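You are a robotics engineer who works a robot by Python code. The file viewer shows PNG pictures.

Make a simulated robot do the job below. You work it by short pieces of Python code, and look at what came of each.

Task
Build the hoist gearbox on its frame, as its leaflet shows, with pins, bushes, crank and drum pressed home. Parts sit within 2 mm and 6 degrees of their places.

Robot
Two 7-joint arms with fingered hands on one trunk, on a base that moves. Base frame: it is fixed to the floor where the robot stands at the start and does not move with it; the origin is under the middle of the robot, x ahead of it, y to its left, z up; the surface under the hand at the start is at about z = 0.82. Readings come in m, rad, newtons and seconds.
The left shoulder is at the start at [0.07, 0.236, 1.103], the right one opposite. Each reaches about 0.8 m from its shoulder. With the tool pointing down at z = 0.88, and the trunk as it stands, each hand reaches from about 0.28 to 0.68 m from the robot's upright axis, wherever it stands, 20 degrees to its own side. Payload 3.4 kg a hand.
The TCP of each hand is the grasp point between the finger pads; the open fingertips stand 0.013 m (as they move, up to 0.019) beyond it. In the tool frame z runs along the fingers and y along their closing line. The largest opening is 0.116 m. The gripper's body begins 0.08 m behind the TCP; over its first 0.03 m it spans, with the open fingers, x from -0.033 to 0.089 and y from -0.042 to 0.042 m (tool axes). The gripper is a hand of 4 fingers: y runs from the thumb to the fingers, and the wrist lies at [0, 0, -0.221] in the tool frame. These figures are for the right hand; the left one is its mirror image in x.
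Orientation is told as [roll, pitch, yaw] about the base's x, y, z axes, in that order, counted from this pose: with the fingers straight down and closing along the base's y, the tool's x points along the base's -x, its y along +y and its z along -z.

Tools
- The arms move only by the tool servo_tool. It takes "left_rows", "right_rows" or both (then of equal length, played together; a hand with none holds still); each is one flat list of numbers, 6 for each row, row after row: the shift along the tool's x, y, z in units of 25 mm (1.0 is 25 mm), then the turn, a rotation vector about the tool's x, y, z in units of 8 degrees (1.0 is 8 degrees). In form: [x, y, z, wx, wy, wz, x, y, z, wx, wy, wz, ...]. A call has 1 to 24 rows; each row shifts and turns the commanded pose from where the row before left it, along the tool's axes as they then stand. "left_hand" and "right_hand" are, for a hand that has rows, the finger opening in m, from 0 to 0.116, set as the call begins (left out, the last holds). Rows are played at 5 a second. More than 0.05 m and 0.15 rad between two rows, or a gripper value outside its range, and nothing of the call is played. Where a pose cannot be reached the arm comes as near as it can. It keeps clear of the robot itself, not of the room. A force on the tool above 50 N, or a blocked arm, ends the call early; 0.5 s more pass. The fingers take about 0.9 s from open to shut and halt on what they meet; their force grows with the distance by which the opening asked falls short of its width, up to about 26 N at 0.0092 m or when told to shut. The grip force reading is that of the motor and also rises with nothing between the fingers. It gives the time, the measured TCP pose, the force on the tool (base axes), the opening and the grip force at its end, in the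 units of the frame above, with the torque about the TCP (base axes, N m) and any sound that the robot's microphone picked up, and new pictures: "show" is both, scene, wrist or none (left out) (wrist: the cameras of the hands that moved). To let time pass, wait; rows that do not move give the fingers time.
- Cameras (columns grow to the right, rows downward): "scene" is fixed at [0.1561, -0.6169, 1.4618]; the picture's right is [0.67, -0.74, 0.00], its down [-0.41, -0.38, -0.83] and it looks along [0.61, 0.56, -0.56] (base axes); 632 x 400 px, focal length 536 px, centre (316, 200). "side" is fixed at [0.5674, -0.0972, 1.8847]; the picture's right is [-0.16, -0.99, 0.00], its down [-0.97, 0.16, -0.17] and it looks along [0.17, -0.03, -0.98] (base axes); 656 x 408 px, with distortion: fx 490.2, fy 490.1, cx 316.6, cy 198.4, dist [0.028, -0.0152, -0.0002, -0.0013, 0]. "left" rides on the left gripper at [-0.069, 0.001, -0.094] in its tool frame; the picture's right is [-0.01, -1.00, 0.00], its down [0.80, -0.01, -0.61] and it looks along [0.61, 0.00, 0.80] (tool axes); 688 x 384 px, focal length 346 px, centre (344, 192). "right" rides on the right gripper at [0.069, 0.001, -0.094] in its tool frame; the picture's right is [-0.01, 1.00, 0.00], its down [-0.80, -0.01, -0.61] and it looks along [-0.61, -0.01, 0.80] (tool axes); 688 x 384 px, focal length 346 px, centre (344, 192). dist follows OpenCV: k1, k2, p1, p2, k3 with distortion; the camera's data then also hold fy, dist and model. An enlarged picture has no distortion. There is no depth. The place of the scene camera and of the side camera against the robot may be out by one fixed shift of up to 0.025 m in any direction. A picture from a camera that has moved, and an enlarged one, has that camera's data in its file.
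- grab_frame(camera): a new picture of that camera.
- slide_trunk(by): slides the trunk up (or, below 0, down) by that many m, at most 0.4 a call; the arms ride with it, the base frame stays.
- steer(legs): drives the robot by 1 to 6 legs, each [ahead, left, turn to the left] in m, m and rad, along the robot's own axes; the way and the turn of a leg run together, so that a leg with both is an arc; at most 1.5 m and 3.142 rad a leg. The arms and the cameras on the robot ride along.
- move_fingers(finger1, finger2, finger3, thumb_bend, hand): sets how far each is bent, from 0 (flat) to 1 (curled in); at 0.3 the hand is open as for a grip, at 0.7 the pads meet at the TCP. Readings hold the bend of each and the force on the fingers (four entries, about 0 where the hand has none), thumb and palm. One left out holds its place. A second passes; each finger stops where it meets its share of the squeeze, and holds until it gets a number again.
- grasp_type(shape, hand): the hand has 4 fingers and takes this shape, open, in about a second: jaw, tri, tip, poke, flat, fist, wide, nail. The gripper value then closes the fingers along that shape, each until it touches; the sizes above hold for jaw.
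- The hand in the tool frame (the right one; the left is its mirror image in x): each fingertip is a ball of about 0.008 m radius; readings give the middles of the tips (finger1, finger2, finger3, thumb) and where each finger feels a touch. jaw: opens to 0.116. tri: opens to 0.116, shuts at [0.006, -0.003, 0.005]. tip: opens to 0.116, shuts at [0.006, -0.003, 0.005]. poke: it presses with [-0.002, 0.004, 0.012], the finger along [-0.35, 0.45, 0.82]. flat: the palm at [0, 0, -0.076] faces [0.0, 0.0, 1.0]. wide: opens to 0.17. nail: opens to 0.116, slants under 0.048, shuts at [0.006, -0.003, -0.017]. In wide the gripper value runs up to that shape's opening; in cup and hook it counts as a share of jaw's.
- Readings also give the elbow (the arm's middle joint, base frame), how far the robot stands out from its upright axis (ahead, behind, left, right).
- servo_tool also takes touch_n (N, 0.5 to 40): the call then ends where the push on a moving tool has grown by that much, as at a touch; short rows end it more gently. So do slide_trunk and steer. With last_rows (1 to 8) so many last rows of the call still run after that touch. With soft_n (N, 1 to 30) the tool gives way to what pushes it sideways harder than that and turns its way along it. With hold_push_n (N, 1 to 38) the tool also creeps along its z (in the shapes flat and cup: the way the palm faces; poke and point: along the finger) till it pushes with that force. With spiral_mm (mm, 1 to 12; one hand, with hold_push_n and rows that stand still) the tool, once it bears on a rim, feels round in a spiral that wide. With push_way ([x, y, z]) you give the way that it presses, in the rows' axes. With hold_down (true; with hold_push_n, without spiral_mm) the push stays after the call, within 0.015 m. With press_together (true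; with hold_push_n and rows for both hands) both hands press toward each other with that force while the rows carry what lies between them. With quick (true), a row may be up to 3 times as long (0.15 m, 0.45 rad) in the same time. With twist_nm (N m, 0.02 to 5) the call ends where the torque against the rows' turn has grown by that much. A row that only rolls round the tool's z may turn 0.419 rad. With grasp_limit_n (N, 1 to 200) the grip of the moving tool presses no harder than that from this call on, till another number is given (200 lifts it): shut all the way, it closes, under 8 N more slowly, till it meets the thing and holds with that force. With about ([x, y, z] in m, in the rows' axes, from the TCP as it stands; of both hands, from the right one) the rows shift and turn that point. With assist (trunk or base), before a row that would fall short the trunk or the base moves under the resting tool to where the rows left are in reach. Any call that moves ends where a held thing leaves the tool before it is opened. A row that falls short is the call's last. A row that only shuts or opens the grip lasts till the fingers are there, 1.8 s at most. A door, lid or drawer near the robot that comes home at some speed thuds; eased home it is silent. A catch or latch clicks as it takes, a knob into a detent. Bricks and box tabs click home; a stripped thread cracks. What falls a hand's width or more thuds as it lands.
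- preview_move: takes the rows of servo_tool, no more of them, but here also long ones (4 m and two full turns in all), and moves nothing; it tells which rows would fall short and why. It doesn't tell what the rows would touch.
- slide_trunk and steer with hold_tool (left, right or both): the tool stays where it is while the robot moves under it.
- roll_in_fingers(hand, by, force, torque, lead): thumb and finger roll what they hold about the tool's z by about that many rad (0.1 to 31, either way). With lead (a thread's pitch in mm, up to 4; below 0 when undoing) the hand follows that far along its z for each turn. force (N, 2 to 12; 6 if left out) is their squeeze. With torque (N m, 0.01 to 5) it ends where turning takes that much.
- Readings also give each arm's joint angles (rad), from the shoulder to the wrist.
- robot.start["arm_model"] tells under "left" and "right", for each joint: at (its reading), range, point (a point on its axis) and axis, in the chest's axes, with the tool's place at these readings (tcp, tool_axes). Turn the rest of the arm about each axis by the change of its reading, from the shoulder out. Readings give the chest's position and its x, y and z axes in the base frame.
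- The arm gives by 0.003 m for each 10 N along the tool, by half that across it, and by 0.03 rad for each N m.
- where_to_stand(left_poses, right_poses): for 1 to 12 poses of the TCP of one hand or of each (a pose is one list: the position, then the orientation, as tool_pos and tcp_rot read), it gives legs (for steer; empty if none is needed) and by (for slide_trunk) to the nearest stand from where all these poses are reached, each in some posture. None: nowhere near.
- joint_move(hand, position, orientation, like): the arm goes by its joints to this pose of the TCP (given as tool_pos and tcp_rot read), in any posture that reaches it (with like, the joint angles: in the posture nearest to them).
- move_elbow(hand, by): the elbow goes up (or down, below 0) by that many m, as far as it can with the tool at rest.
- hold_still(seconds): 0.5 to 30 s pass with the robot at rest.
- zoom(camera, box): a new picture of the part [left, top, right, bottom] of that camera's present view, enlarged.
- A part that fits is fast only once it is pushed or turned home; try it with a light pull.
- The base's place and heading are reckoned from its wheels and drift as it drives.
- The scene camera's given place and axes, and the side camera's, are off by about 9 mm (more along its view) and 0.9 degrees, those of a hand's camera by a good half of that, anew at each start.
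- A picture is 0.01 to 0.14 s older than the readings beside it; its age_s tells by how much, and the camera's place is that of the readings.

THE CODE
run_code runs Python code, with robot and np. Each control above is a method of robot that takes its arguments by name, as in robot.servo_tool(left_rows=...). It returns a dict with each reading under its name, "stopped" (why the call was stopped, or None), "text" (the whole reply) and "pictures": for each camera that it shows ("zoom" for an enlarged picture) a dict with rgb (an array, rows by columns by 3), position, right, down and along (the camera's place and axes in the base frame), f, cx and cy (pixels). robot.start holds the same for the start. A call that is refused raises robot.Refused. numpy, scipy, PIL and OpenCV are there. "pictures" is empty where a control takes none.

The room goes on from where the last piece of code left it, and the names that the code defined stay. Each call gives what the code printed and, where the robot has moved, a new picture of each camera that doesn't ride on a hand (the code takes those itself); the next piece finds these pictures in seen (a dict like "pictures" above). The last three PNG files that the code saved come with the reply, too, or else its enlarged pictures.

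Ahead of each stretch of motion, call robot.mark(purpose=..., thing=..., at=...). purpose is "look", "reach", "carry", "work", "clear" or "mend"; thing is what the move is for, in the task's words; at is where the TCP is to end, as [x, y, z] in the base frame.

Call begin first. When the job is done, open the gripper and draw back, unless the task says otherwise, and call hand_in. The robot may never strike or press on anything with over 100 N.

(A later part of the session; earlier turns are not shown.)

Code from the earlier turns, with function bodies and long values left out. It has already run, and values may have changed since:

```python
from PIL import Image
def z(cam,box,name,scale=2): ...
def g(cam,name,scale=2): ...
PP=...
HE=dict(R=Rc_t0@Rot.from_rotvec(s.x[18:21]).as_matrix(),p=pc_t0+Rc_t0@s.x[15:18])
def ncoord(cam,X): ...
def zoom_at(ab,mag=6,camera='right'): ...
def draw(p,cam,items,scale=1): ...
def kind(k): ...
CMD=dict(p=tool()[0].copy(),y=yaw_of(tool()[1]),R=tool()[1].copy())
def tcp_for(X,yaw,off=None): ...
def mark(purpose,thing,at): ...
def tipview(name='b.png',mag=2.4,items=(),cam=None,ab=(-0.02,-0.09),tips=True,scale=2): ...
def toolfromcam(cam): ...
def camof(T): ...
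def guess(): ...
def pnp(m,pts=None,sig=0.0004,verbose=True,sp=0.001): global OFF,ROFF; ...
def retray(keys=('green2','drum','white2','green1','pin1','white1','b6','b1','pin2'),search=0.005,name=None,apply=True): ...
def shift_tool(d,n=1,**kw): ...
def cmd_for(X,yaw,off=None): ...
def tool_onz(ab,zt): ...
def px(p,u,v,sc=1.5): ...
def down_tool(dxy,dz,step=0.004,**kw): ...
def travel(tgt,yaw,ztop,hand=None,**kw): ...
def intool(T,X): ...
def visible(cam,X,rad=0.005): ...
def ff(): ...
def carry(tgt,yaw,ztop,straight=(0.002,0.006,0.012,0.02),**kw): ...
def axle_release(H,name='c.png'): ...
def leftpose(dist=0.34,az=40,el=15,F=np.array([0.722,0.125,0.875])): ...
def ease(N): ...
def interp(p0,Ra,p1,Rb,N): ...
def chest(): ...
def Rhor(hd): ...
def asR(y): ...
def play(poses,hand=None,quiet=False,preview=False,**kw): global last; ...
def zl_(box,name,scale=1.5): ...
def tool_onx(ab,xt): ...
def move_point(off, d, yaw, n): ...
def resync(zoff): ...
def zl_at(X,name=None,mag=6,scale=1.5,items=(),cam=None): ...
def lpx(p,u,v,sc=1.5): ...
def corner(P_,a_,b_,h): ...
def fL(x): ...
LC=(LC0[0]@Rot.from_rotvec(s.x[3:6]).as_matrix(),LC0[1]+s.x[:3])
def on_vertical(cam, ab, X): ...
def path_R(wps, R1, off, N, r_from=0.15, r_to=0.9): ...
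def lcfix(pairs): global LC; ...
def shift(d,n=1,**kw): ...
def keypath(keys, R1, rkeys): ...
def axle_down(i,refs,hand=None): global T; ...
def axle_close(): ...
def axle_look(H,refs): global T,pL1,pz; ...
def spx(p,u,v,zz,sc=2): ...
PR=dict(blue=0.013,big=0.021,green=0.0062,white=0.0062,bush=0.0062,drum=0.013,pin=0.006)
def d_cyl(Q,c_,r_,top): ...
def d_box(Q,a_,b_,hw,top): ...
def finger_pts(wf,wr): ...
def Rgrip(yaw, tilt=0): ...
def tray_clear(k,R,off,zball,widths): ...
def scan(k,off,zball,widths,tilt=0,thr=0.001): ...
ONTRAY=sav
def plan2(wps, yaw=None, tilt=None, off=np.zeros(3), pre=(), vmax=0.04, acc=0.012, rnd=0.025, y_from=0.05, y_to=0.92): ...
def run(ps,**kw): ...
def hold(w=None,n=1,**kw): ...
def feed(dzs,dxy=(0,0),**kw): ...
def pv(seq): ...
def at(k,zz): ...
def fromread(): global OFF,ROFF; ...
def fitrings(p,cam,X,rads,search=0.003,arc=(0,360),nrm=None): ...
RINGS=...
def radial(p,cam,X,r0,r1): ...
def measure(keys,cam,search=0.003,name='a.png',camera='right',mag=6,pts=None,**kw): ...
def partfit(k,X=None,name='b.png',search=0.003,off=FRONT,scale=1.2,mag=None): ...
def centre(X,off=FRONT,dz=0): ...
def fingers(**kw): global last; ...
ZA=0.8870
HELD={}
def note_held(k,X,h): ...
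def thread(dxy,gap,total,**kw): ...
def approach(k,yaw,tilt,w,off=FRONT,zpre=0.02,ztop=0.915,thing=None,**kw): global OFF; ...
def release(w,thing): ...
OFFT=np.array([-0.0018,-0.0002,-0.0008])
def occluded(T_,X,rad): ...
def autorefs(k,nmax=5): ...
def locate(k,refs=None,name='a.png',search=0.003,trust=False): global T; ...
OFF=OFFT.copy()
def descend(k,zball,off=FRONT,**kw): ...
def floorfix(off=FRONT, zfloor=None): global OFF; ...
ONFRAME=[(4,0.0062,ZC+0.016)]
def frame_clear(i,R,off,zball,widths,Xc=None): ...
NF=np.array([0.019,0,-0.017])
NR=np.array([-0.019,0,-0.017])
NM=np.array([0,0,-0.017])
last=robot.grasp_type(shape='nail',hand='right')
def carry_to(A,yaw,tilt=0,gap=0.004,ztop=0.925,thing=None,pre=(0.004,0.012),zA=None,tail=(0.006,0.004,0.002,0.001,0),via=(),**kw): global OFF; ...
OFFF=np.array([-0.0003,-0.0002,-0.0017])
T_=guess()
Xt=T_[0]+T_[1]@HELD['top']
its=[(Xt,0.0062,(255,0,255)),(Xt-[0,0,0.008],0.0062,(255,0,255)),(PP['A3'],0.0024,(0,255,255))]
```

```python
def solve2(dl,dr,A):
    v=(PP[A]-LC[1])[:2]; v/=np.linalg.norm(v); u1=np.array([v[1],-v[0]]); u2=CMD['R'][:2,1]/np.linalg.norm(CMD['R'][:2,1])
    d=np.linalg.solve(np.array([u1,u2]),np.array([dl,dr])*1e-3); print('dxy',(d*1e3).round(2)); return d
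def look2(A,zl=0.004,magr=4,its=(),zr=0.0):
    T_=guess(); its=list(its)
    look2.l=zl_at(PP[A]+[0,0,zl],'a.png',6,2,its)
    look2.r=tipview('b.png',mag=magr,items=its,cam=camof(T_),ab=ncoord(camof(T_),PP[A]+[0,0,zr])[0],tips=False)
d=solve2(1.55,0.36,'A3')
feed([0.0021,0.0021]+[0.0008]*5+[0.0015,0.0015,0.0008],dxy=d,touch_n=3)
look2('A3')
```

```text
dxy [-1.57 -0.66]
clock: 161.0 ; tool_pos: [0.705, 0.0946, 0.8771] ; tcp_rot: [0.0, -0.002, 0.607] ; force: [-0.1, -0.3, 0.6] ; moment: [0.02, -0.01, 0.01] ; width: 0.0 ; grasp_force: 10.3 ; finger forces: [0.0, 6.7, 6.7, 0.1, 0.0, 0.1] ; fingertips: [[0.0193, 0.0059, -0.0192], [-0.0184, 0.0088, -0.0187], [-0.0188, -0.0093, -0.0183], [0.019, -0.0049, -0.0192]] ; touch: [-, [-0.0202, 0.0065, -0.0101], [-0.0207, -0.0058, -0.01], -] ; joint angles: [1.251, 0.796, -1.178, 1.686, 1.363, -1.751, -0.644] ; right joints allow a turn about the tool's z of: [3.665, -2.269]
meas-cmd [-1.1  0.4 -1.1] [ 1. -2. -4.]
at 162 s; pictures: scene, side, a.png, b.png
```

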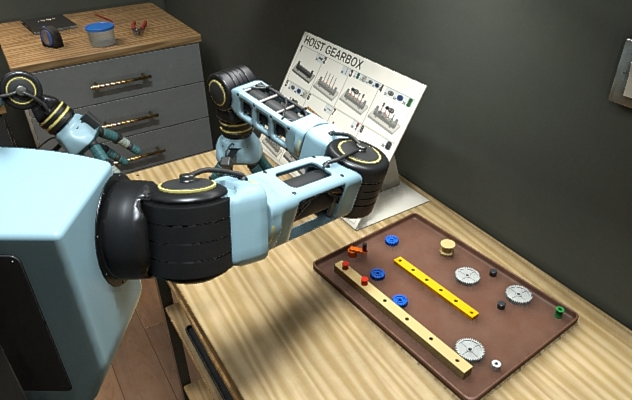

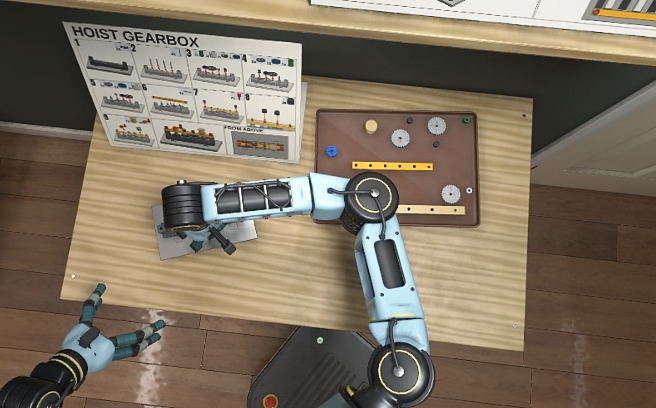

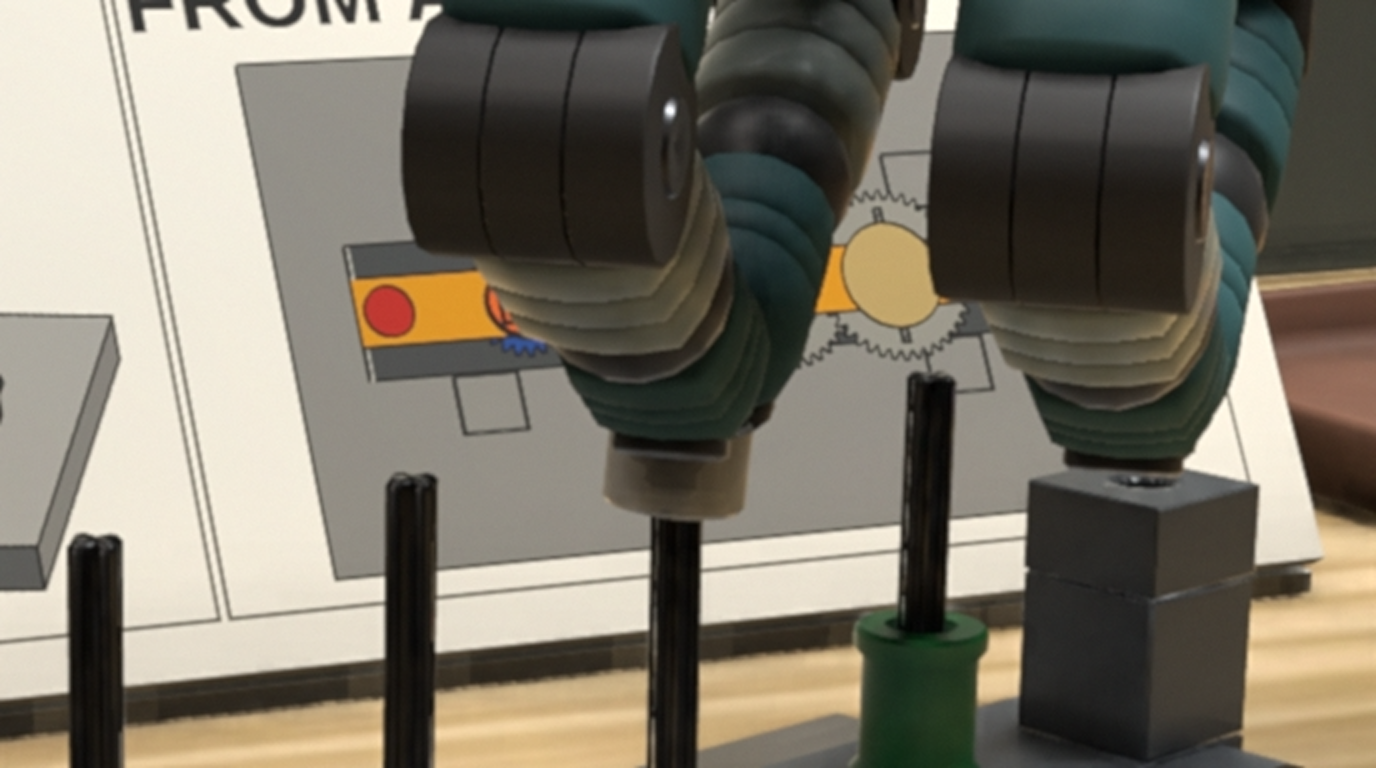

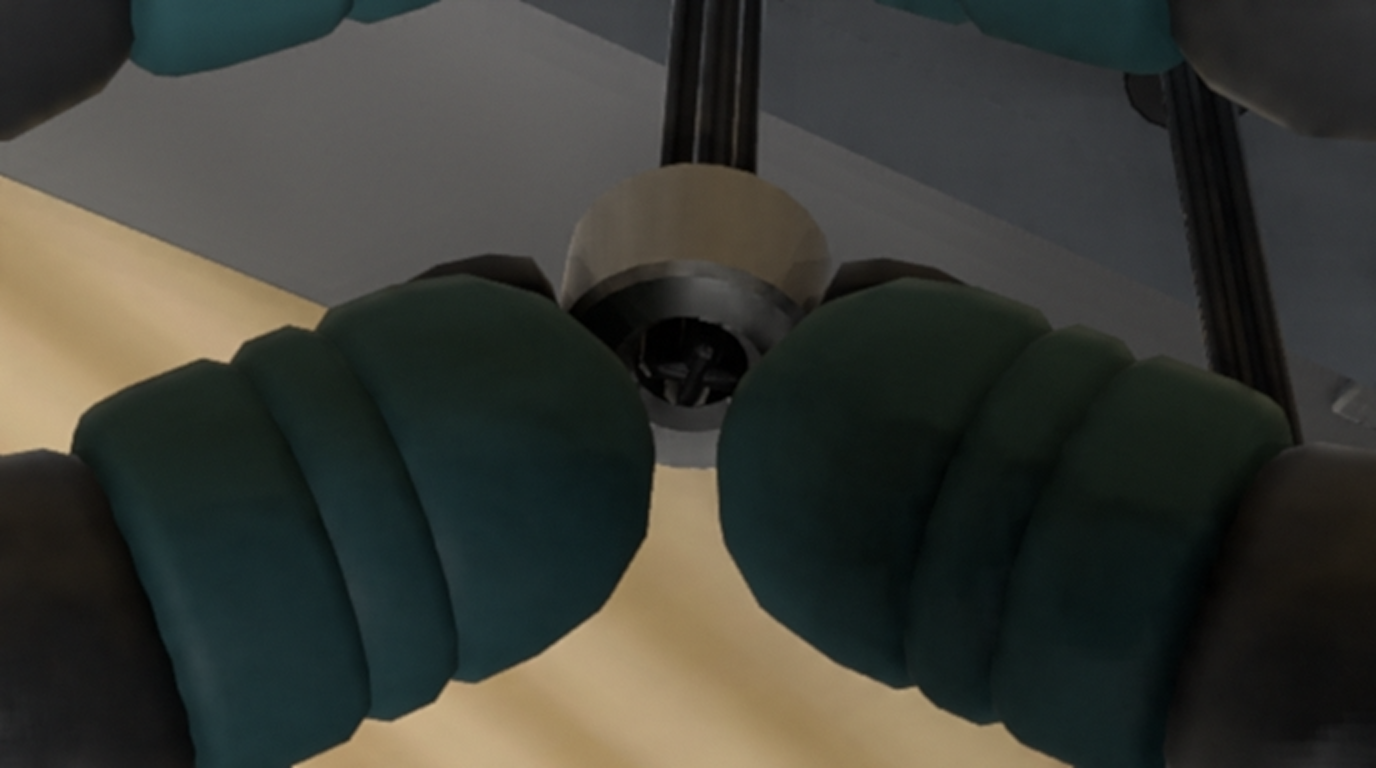

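```python
mark('clear','white spacer',CMD['p']+[0,0,0.03]); hold(0.02,n=2,grasp_limit_n=10)
zl_at(at('A3',0.868),'a.png',4,2)
tipview('b.png',mag=2,cam=camof(guess()),ab=ncoord(camof(guess()),at('A3',0.875))[0],tips=True);
```

```text
clock: 162.8 ; tool_pos: [0.705, 0.0946, 0.8771] ; tcp_rot: [0.0, -0.002, 0.607] ; force: [-0.5, 0.6, -0.1] ; mean force: [-0.25, 0.04, 0.0] ; moment: [0.04, -0.02, 0.02] ; width: 0.0196 ; grasp_force: 0.1 ; finger forces: [0.0, 0.0, 0.0, 0.1, 0.0, 0.1] ; fingertips: [[0.0187, 0.0176, -0.0164], [-0.0187, 0.0184, -0.0176], [-0.019, -0.0177, -0.0169], [0.0187, -0.0177, -0.0173]] ; joint angles: [1.251, 0.796, -1.178, 1.686, 1.363, -1.751, -0.646] ; right joints allow a turn about the tool's z of: [3.665, -2.269]
meas-cmd [-1.1  0.4 -1.1] [ 1. -2. -4.]
at 163 s; pictures: scene, side, a.png, b.png
```

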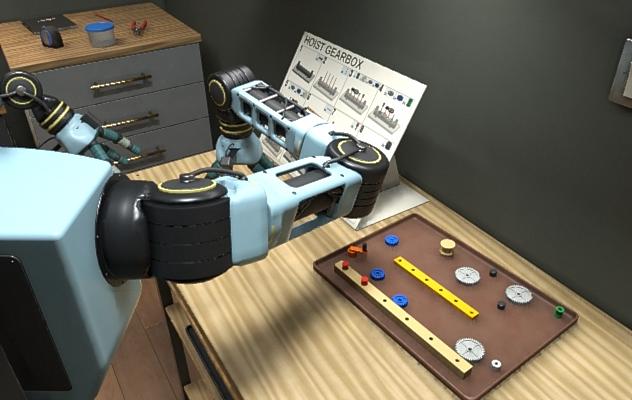

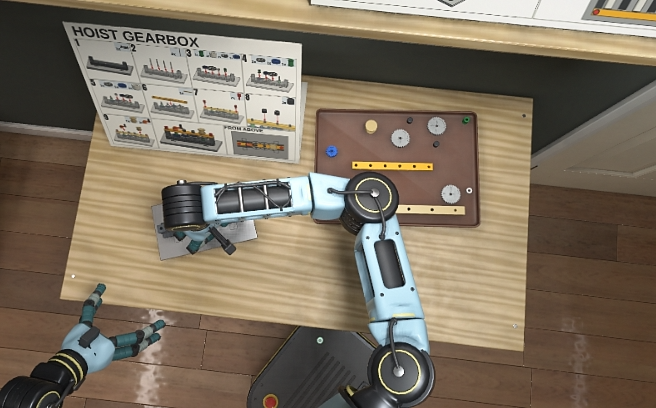

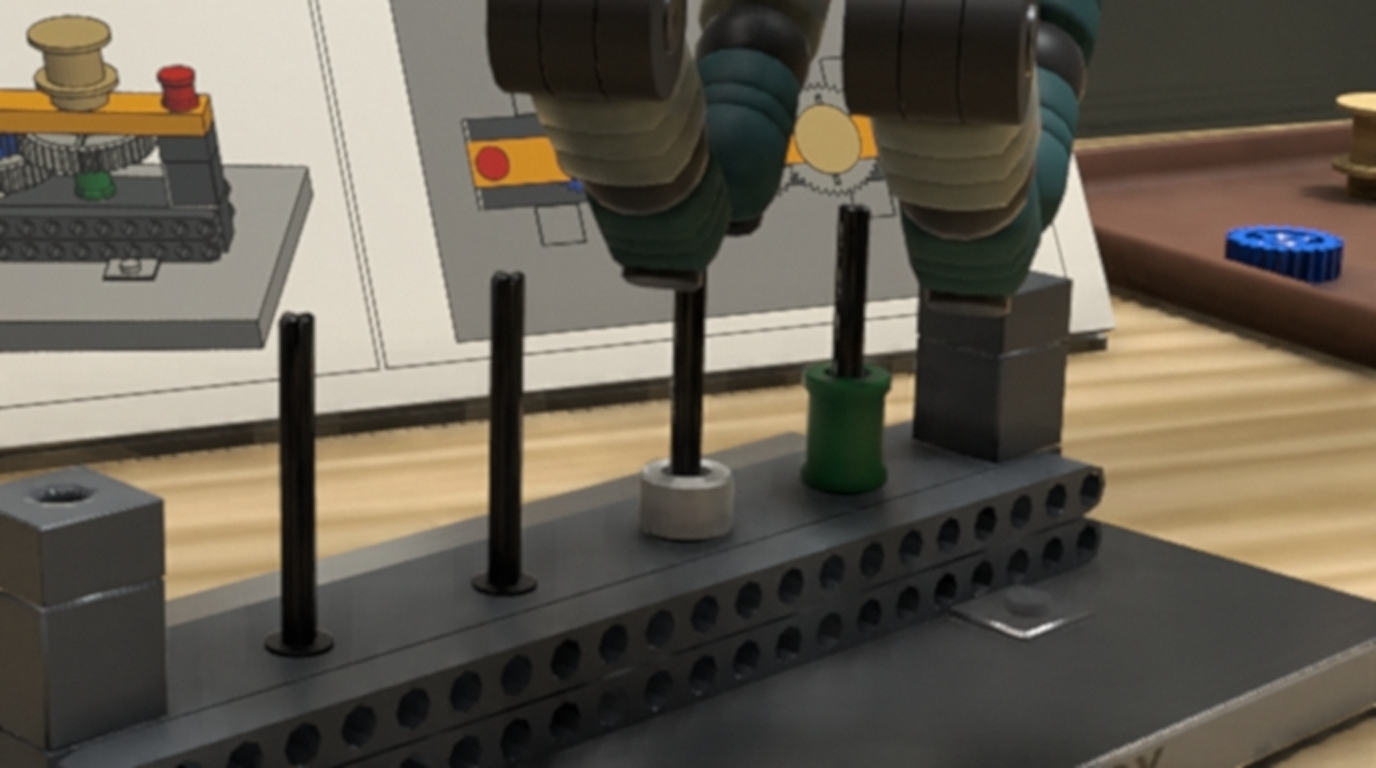

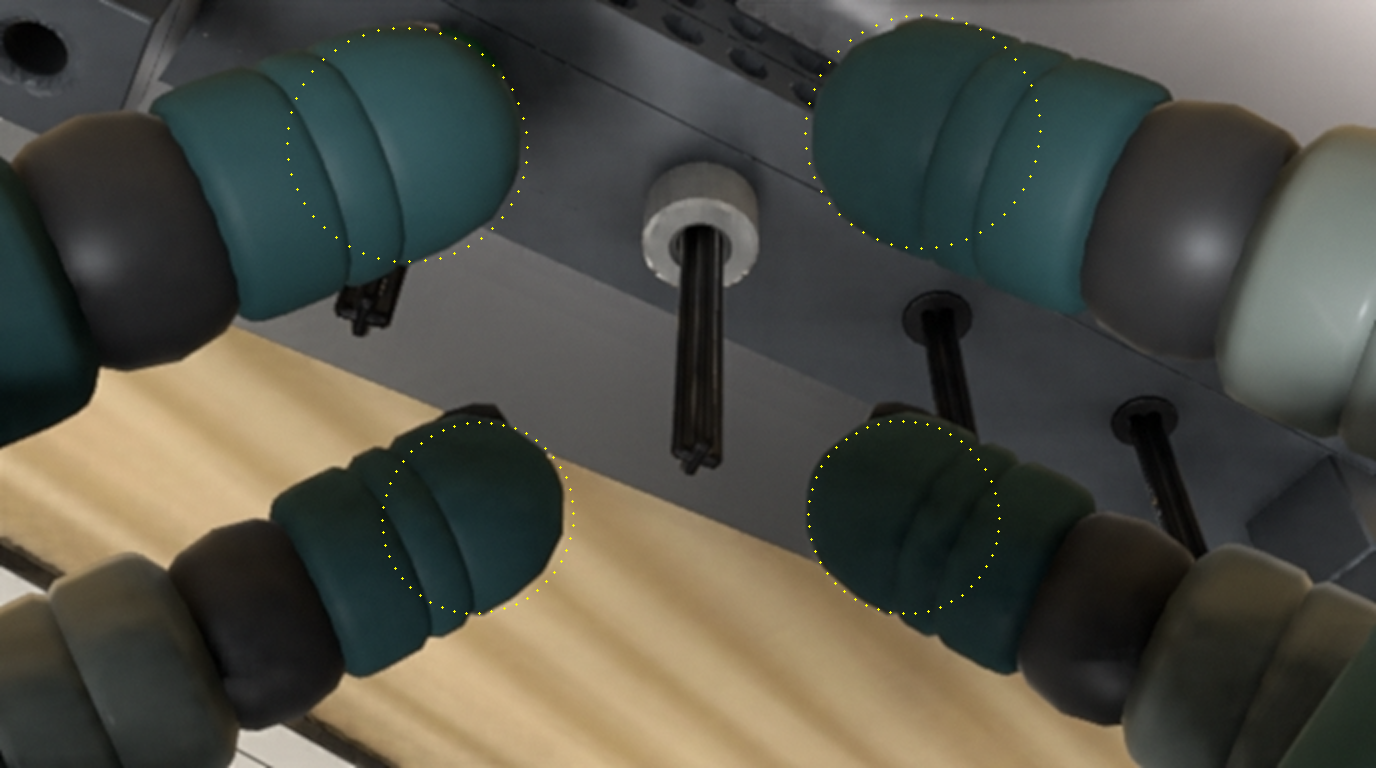

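```python
ONFRAME.append((3,0.0062,0.8557))
tip_pts=finger_pts
def nail_pts(wf,wr):
    Q=[];r_=[]
    for x,w in ((0.019,wf),(-0.019,wr)):
        y=w/2+0.008; a_=np.array([y,-0.017]); b_=np.array([y+0.015,-0.028]); c_=np.array([0.052+0.4*y,-0.045])
        for sg in (1,-1):
            for q,rr in [(a_+(b_-a_)*k,0.0084) for k in (0,.5,1)]+[(b_+(c_-b_)*k,0.009+0.004*k) for k in (.33,.66,1)]:
                Q.append([x,sg*q[0],q[1]]); r_.append(rr)
            for dx in (-0.0045,0,0.0045):
                for dy,dz in ((-0.0028,0.0081),(0.002,0.006)): Q.append([x+dx,sg*(y+dy),-0.017+dz]); r_.append(0.0008)
    return np.array(Q),np.array(r_)
finger_pts=nail_pts
print(NF,NR,NM,RINGS)
def scan2(k,off,widths,dz=0.004,tilt=0,rng=range(-180,180,10)):
    out=[(y,)+tray_clear(k,Rgrip(y,tilt),off,PP[k][2]+dz,widths) for y in rng]
    print(k,' '.join('%d:%.1f(%s)'%(y,c*1e3,j) for y,c,j in out if c>0.002))
for k in ('blue1','blue2','blue3'): scan2(k,NF,[(0.024,0.024),(0.017,0.011)])
for k in ('big1','big2','big3'): scan2(k,NM,[(0.032,0.032),(0.022,0.022)],rng=range(-90,90,10))
scan2('white2',NF,[(0.012,0.012),(0.002,-0.005)]); scan2('green2',NF,[(0.012,0.012),(0.002,-0.005)])
```

```text
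[ 0.019  0.    -0.017] [-0.019  0.    -0.017] [ 0.     0.    -0.017] {'green': (0.00565, 0.00335), 'white': (0.00565, 0.00335), 'blue': (0.00335, 0.00865), 'big': (0.00335, 0.0047, 0.0172), 'b': (0.0033,), 'H': (0.00335,), 'pin': (0.00595,), 'drum': (0.013,), 'knob': (0.0039,), 'co': (0.00415,), 'bush': (0.0052,), 'co_': (0.00415,)}
blue1 
blue2 -20:5.7(rack) -10:9.0(rack) 0:2.5(pin2)
blue3 -80:5.8(beam) -70:8.5(rim2) -60:5.3(rim2) -50:2.8(rim2)
big1 -80:3.2(bushB) -70:4.2(drum) -30:3.7(drum) 40:4.8(bushB) 50:8.1(rim0) 60:6.2(bushB)
big2 
big3 
white2 -110:3.6(rim1) -100:5.3(rim1) -90:2.6(rim1)
green2 140:2.0(rim1)
at 163 s; pictures: none, as the robot has not moved
```

```python
z('side',[305,100,495,235],'a.png',2); z('scene',[305,205,590,400],'b.png',2);
```

```text
at 163 s; pictures: a.png, b.png
```

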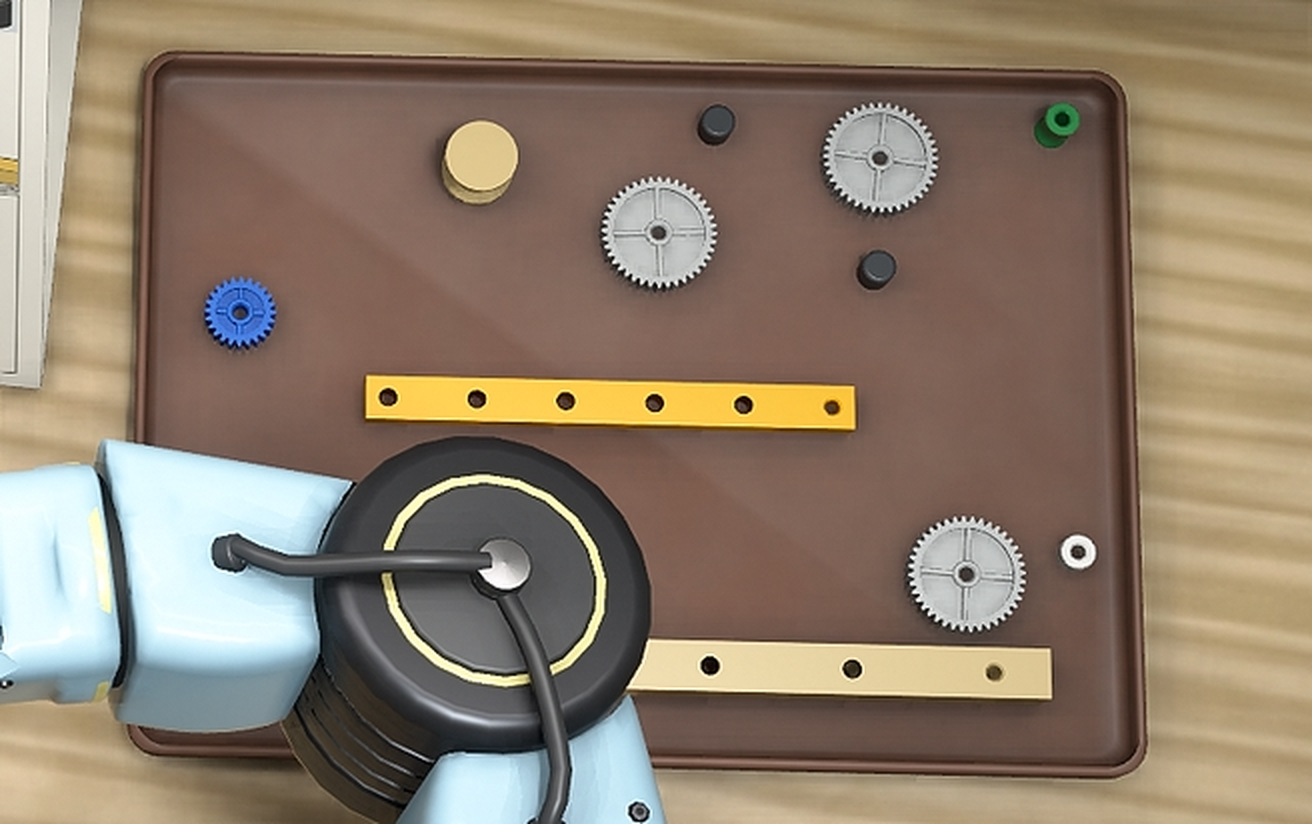

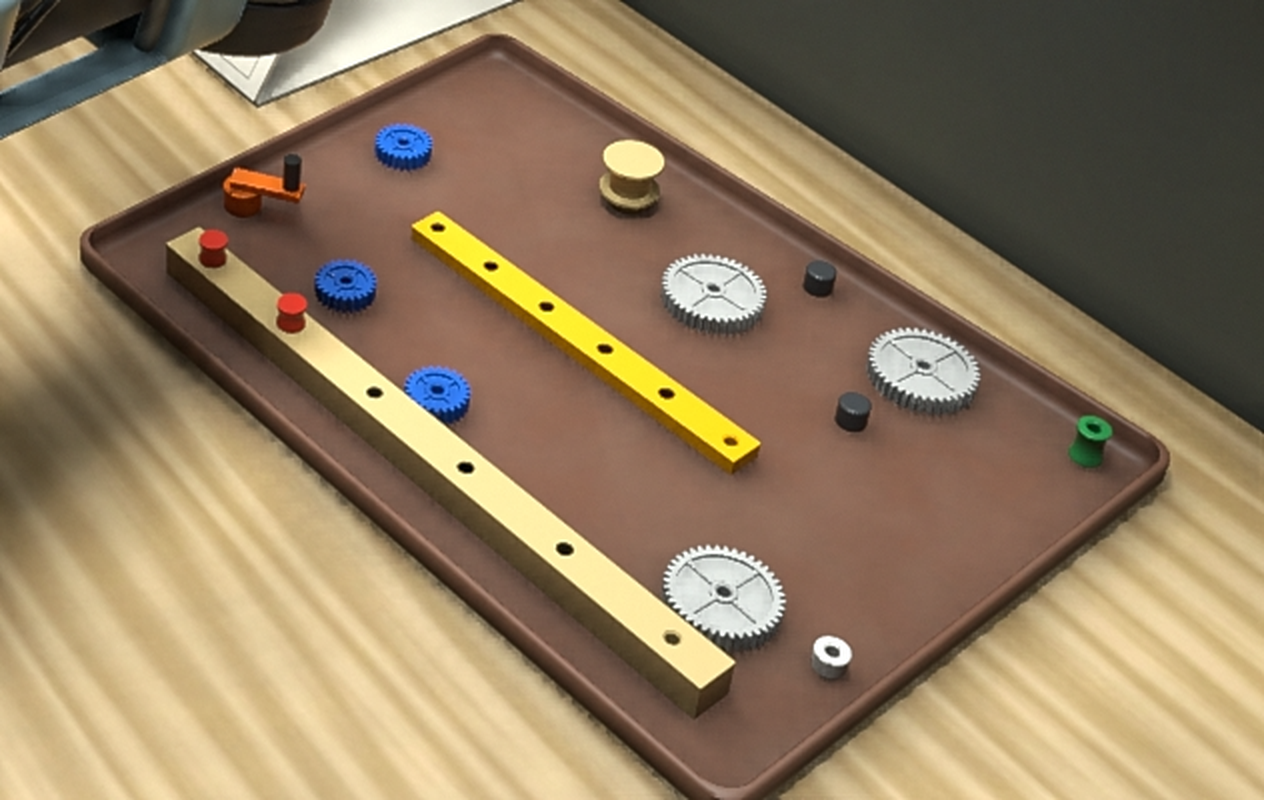

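```python
def approach(k,yaw,tilt,w,off=NF,zpre=0.024,ztop=0.925,thing=None,tail=(0.008,0.005,0.003,0.001,0),pre=(0.004,0.012),via=(),**kw):
    global OFF
    X=PP[k]+[0,0,zpre]-OFFT; X0=CMD['p']+CMD['R']@off; s=sum(tail)
    mark('reach',thing or k,PP[k]+[0,0,0.004]-Rgrip(yaw,tilt)@off)
    zt=max(ztop,X0[2]+(pre[-1] if len(pre) else 0)+0.006)
    ps=plan2([[X0[0],X0[1],zt]]+[[v[0],v[1],zt] for v in via]+[[X[0],X[1],max(min(zt,0.905),X[2]+s+0.012)],X+[0,0,s]],yaw,tilt,off,pre=pre,y_from=kw.pop('y_from',0.04),y_to=kw.pop('y_to',0.88),acc=kw.pop('acc',0.008),**kw)
    q,R,y,t_=ps[-1]; ps+=[(q-[0,0,d],R,y,t_) for d in np.cumsum(tail)]
    print(len(ps),'rows'); OFF=OFFT.copy(); run(ps,hand=w,quiet=True); fromread(); print('OFF',(OFF*1e3).round(2),last['right_joint angles'])
OFFT=np.array([-0.002,-0.0004,-0.0015]); OFFF=np.array([-0.0007,0.0002,-0.0012])
approach('blue2',-10,0,0.024,NF,thing='blue gear')
locate('blue2'); X2=partfit('blue2',off=NF)
```

```text
21 rows
meas-cmd [-1.4 -1.2 -2.6] [ 1. -1. -0.]
OFF [-1.33 -0.59 -2.26] [1.079, 2.063, -1.405, 2.082, 1.639, -1.22, -0.665]
blue2 [0.24 0.17] sc 5.2 | pin2 [ 0.07 -0.37] sc 6.3 | b3 [-0.53  0.11] sc 6.3 | b4 [2.63 2.66] sc 2.6 | big1 [-2.82  1.28] sc 4.0 | 
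pnp corr [-0.24  0.26  0.68 -0.02 -0.09  0.03] OFF [-1.59 -0.53 -1.71] res [ 0.1 -0.2 -0.1  0.4]
['pin2', 'b3'] blue2 moved [0.24 0.15 0.  ]
part top rel. pinch (to cam, y, down) [ 0.28  0.26 23.77] sc 5.2
at 167 s; pictures: scene, side, a.png, b.png
```

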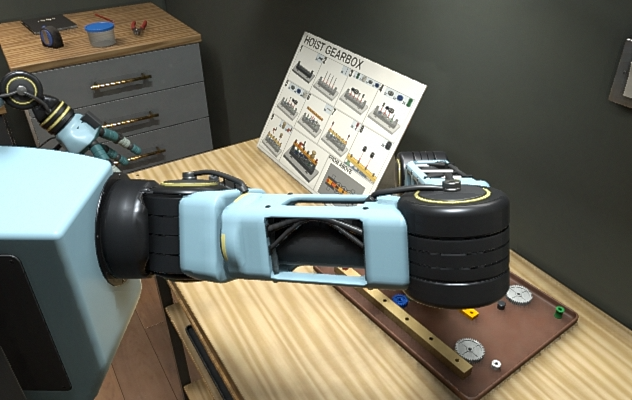

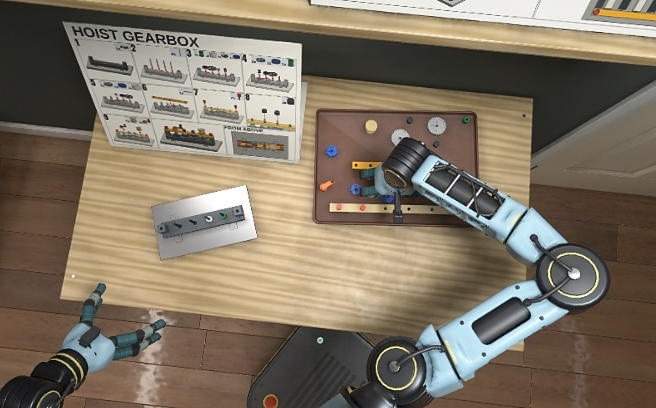

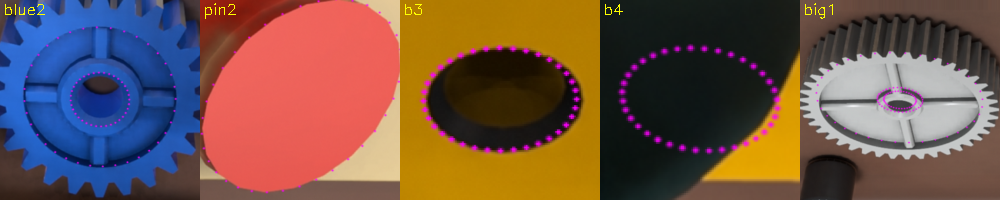

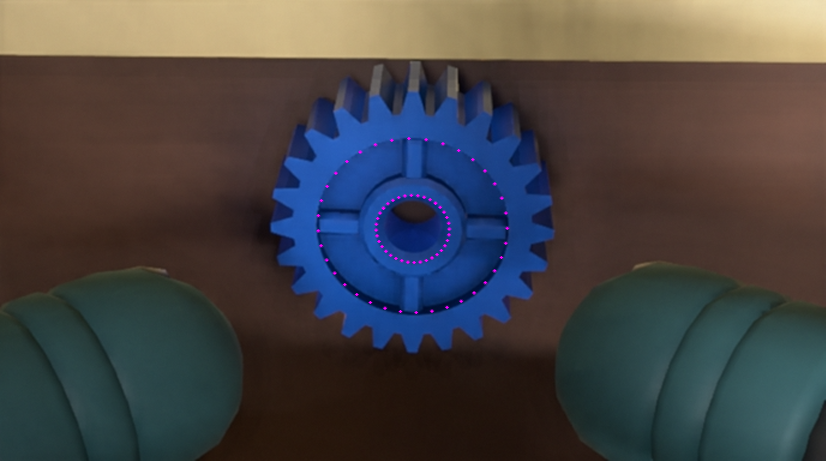

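```python
descend('blue2',PP['blue2'][2]+0.0042,NF)
X2=partfit('blue2',off=NF,mag=2.4,scale=2)
```

```text
move [ -0.15   0.29 -19.57]
clock: 168.7 ; tool_pos: [0.7247, -0.2856, 0.8194] ; tcp_rot: [0.001, -0.001, -0.175] ; force: [-0.5, 0.9, 0.1] ; moment: [0.0, -0.02, 0.03] ; width: 0.0234 ; grasp_force: 0.0 ; finger forces: [0.1, 0.1, 0.0, 0.1, 0.0, 0.0] ; fingertips: [[0.019, 0.0203, -0.0173], [-0.0193, 0.0209, -0.0169], [-0.0193, -0.0204, -0.0172], [0.0198, -0.0197, -0.0163]] ; joint angles: [1.056, 2.04, -1.447, 2.072, 1.611, -1.162, -0.653] ; right joints allow a turn about the tool's z of: [3.665, -2.269]
meas-cmd [-1.6 -2.  -0.6] [ 1. -1. -0.]
part top rel. pinch (to cam, y, down) [0.14 0.98 4.2 ] sc 4.8
at 169 s; pictures: scene, side, b.png
```

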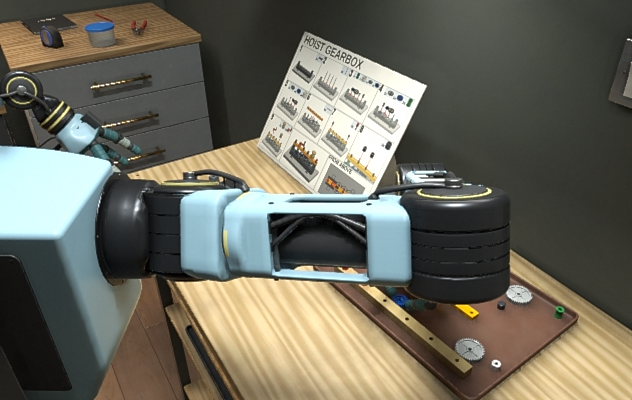

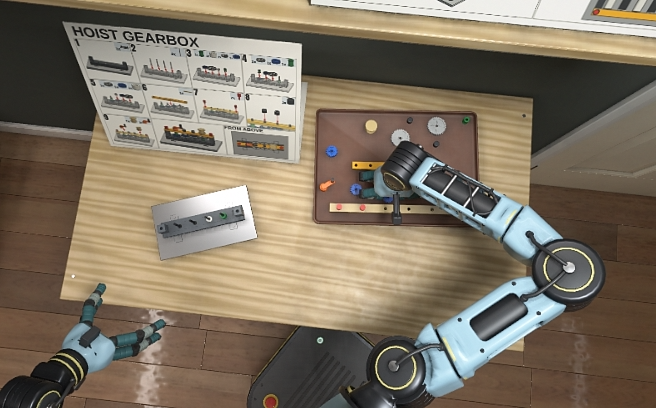

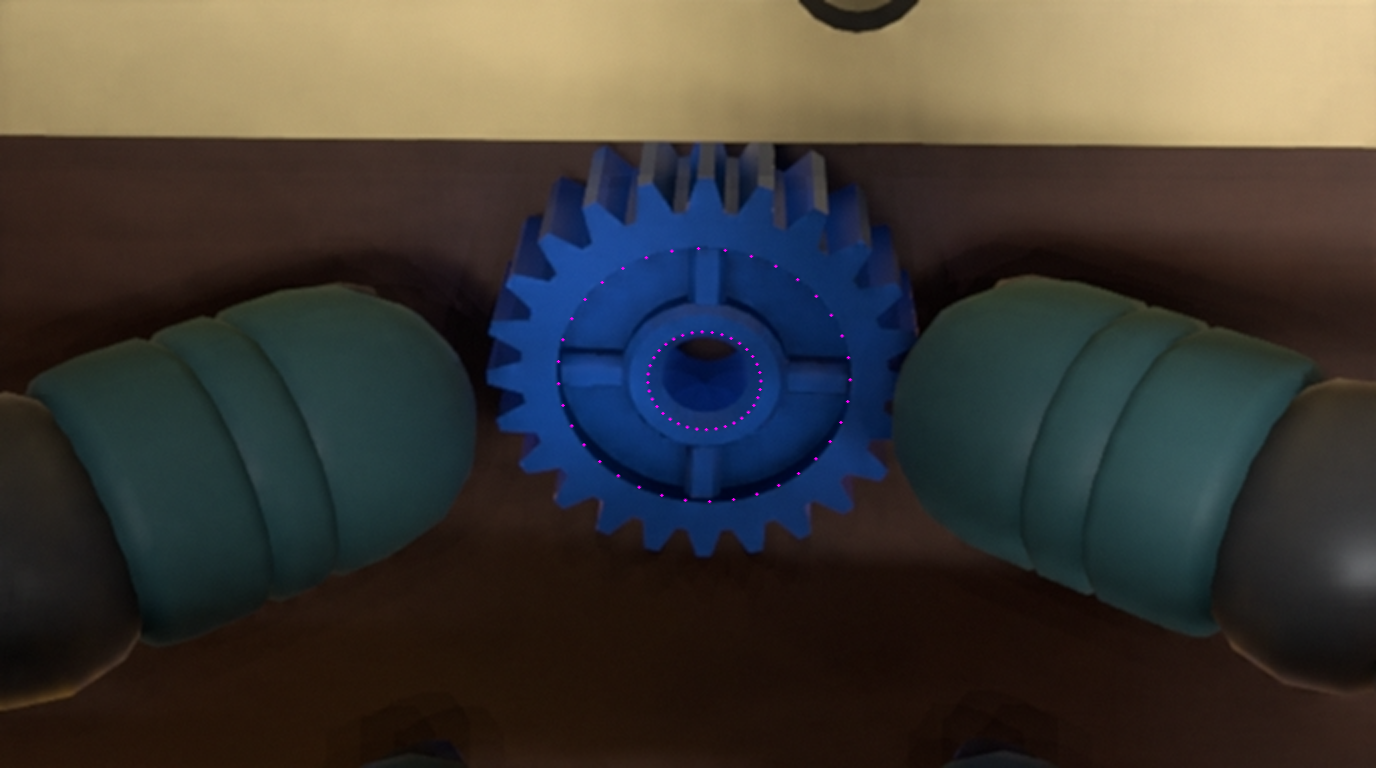

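```python
feed([0,0,0,0],dxy=CMD['R'][:2,1]*0.0007,hand=0.008,grasp_limit_n=10)
mark('carry','blue gear',[0.733,0.18,0.878])
feed([-0.002,-0.004,-0.006,-0.004])
X2=partfit('blue2',X=PP['blue2']+[0,0,0.0175],off=NF,mag=2.4,scale=2)
```

```text
clock: 170.0 ; tool_pos: [0.7248, -0.2847, 0.8194] ; tcp_rot: [0.001, 0.001, -0.173] ; force: [-0.1, -1.3, 3.9] ; mean force: [-0.06, -1.56, 4.38] ; moment: [0.05, 0.1, 0.06] ; width: 0.0129 ; grasp_force: 5.5 ; finger forces: [4.2, 0.0, 0.0, 0.1, 5.9, 0.0] ; fingertips: [[0.0186, 0.0142, -0.0173], [-0.019, 0.0118, -0.019], [-0.0188, -0.0106, -0.0204], [0.0187, -0.0149, -0.0181]] ; touch: [[0.0181, 0.0101, -0.0117], -, -, [0.0188, -0.0105, -0.0106]] ; joint angles: [1.056, 2.037, -1.443, 2.066, 1.614, -1.168, -0.654] ; right joints allow a turn about the tool's z of: [3.665, -2.269]
meas-cmd [-1.7 -1.8 -0.6] [1. 1. 2.]
clock: 171.4 ; tool_pos: [0.7258, -0.2835, 0.834] ; tcp_rot: [0.001, -0.001, -0.173] ; force: [0.0, -0.8, 0.7] ; moment: [0.05, 0.02, 0.03] ; width: 0.0094 ; grasp_force: 6.4 ; finger forces: [8.6, 0.1, 0.0, 0.1, 8.3, 0.1] ; fingertips: [[0.0189, 0.0146, -0.017], [-0.0186, 0.0073, -0.0213], [-0.0186, -0.0072, -0.0208], [0.0195, -0.0143, -0.0172]] ; touch: [[0.0175, 0.0114, -0.0078], -, -, [0.0201, -0.0116, -0.0094]] ; joint angles: [1.066, 2.059, -1.407, 2.084, 1.635, -1.206, -0.658] ; right joints allow a turn about the tool's z of: [3.665, -2.269]
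meas-cmd [-0.7 -0.6 -2. ] [ 1. -1.  2.]
part top rel. pinch (to cam, y, down) [2.15 0.94 2.7 ] sc 4.0
at 171 s; pictures: scene, side, b.png
```

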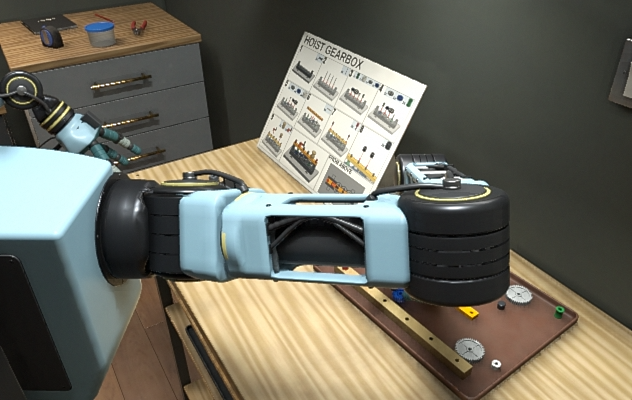

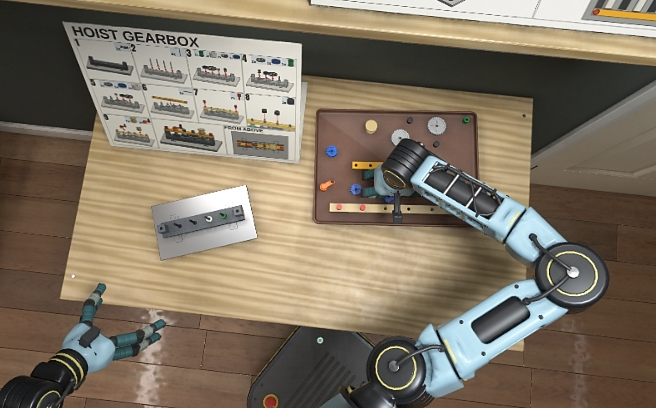

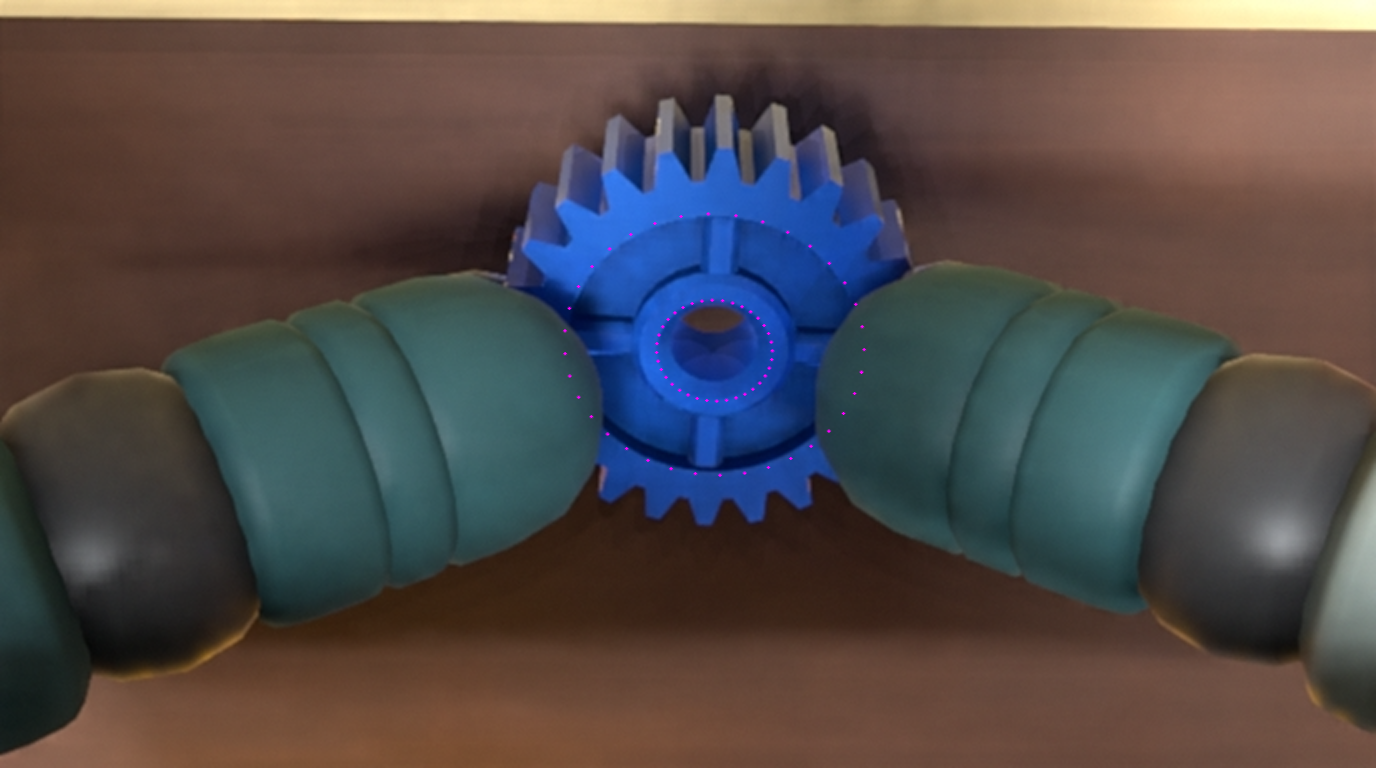

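```python
def fit3(k,off,dzs,mag=2.4,search=0.002,name=None):
    T_=guess(); cam=camof(T_); rads=RINGS[kind(k)]; X=T_[0]+T_[1]@(off+[0,0,np.mean(dzs)]); p=zoom_at(ncoord(cam,X)[0],mag); best=None
    for dz in dzs:
        X2,sc=fitrings(p,cam,T_[0]+T_[1]@(off+[0,0,dz]),rads,search); print('%.1f'%(dz*1e3),(intool(T_,X2)*1e3).round(2),'%.2f'%sc)
        if best is None or sc>best[0]: best=(sc,X2)
    if name: Image.fromarray(draw(p,cam,[(best[1],q,(255,0,255)) for q in rads],2)).save(name)
    return intool(T_,best[1])
top=fit3('blue2',NF,[0.005,0.006,0.007,0.008])
ONTRAY.discard('blue2'); HELD.update(k='blue2',top=np.array([0.019,0.0005,-0.0105]),h=0.008)
carry_to('A1',45,gap=0.005,thing='blue gear',pre=(0.004,))
T_=guess(); Xt=T_[0]+T_[1]@HELD['top']; print(Xt-PP['A1'])
look2('A1',magr=2.6,its=[(Xt,0.013,(255,0,255)),(Xt-[0,0,0.008],0.013,(255,0,255)),(PP['A1'],0.0024,(0,255,255)),(PP['co_1'],0.00415,(0,255,255))])
```

```text
5.0 [ 19.9    0.77 -12.  ] 4.42
6.0 [ 19.31   0.7  -11.  ] 4.31
7.0 [ 18.79   0.59 -10.  ] 4.15
8.0 [18.13  0.36 -9.  ] 4.03
23 rows
clock: 176.2 ; tool_pos: [0.7334, 0.1826, 0.8887] ; tcp_rot: [0.003, 0.002, 0.784] ; force: [0.4, -0.4, -0.6] ; moment: [0.01, 0.01, -0.01] ; width: 0.0096 ; grasp_force: 4.5 ; finger forces: [4.6, 0.1, 0.0, 0.0, 4.6, 0.0] ; fingertips: [[0.0189, 0.0146, -0.017], [-0.0191, 0.0093, -0.0209], [-0.0191, -0.0092, -0.0199], [0.0195, -0.0143, -0.0172]] ; touch: [[0.0183, 0.0108, -0.0089], -, -, [0.019, -0.012, -0.0096]] ; joint angles: [1.353, 0.438, -1.168, 1.185, 1.265, -1.773, -0.974] ; right joints allow a turn about the tool's z of: [4.014, -1.92]
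meas-cmd [-0.8  0.6 -2. ] [ 1.  4. -1.]
OFF [-0.49  0.82 -1.73]
[0.00022546 0.00063416 0.0125061 ]
at 176 s; pictures: scene, side, a.png, b.png
```

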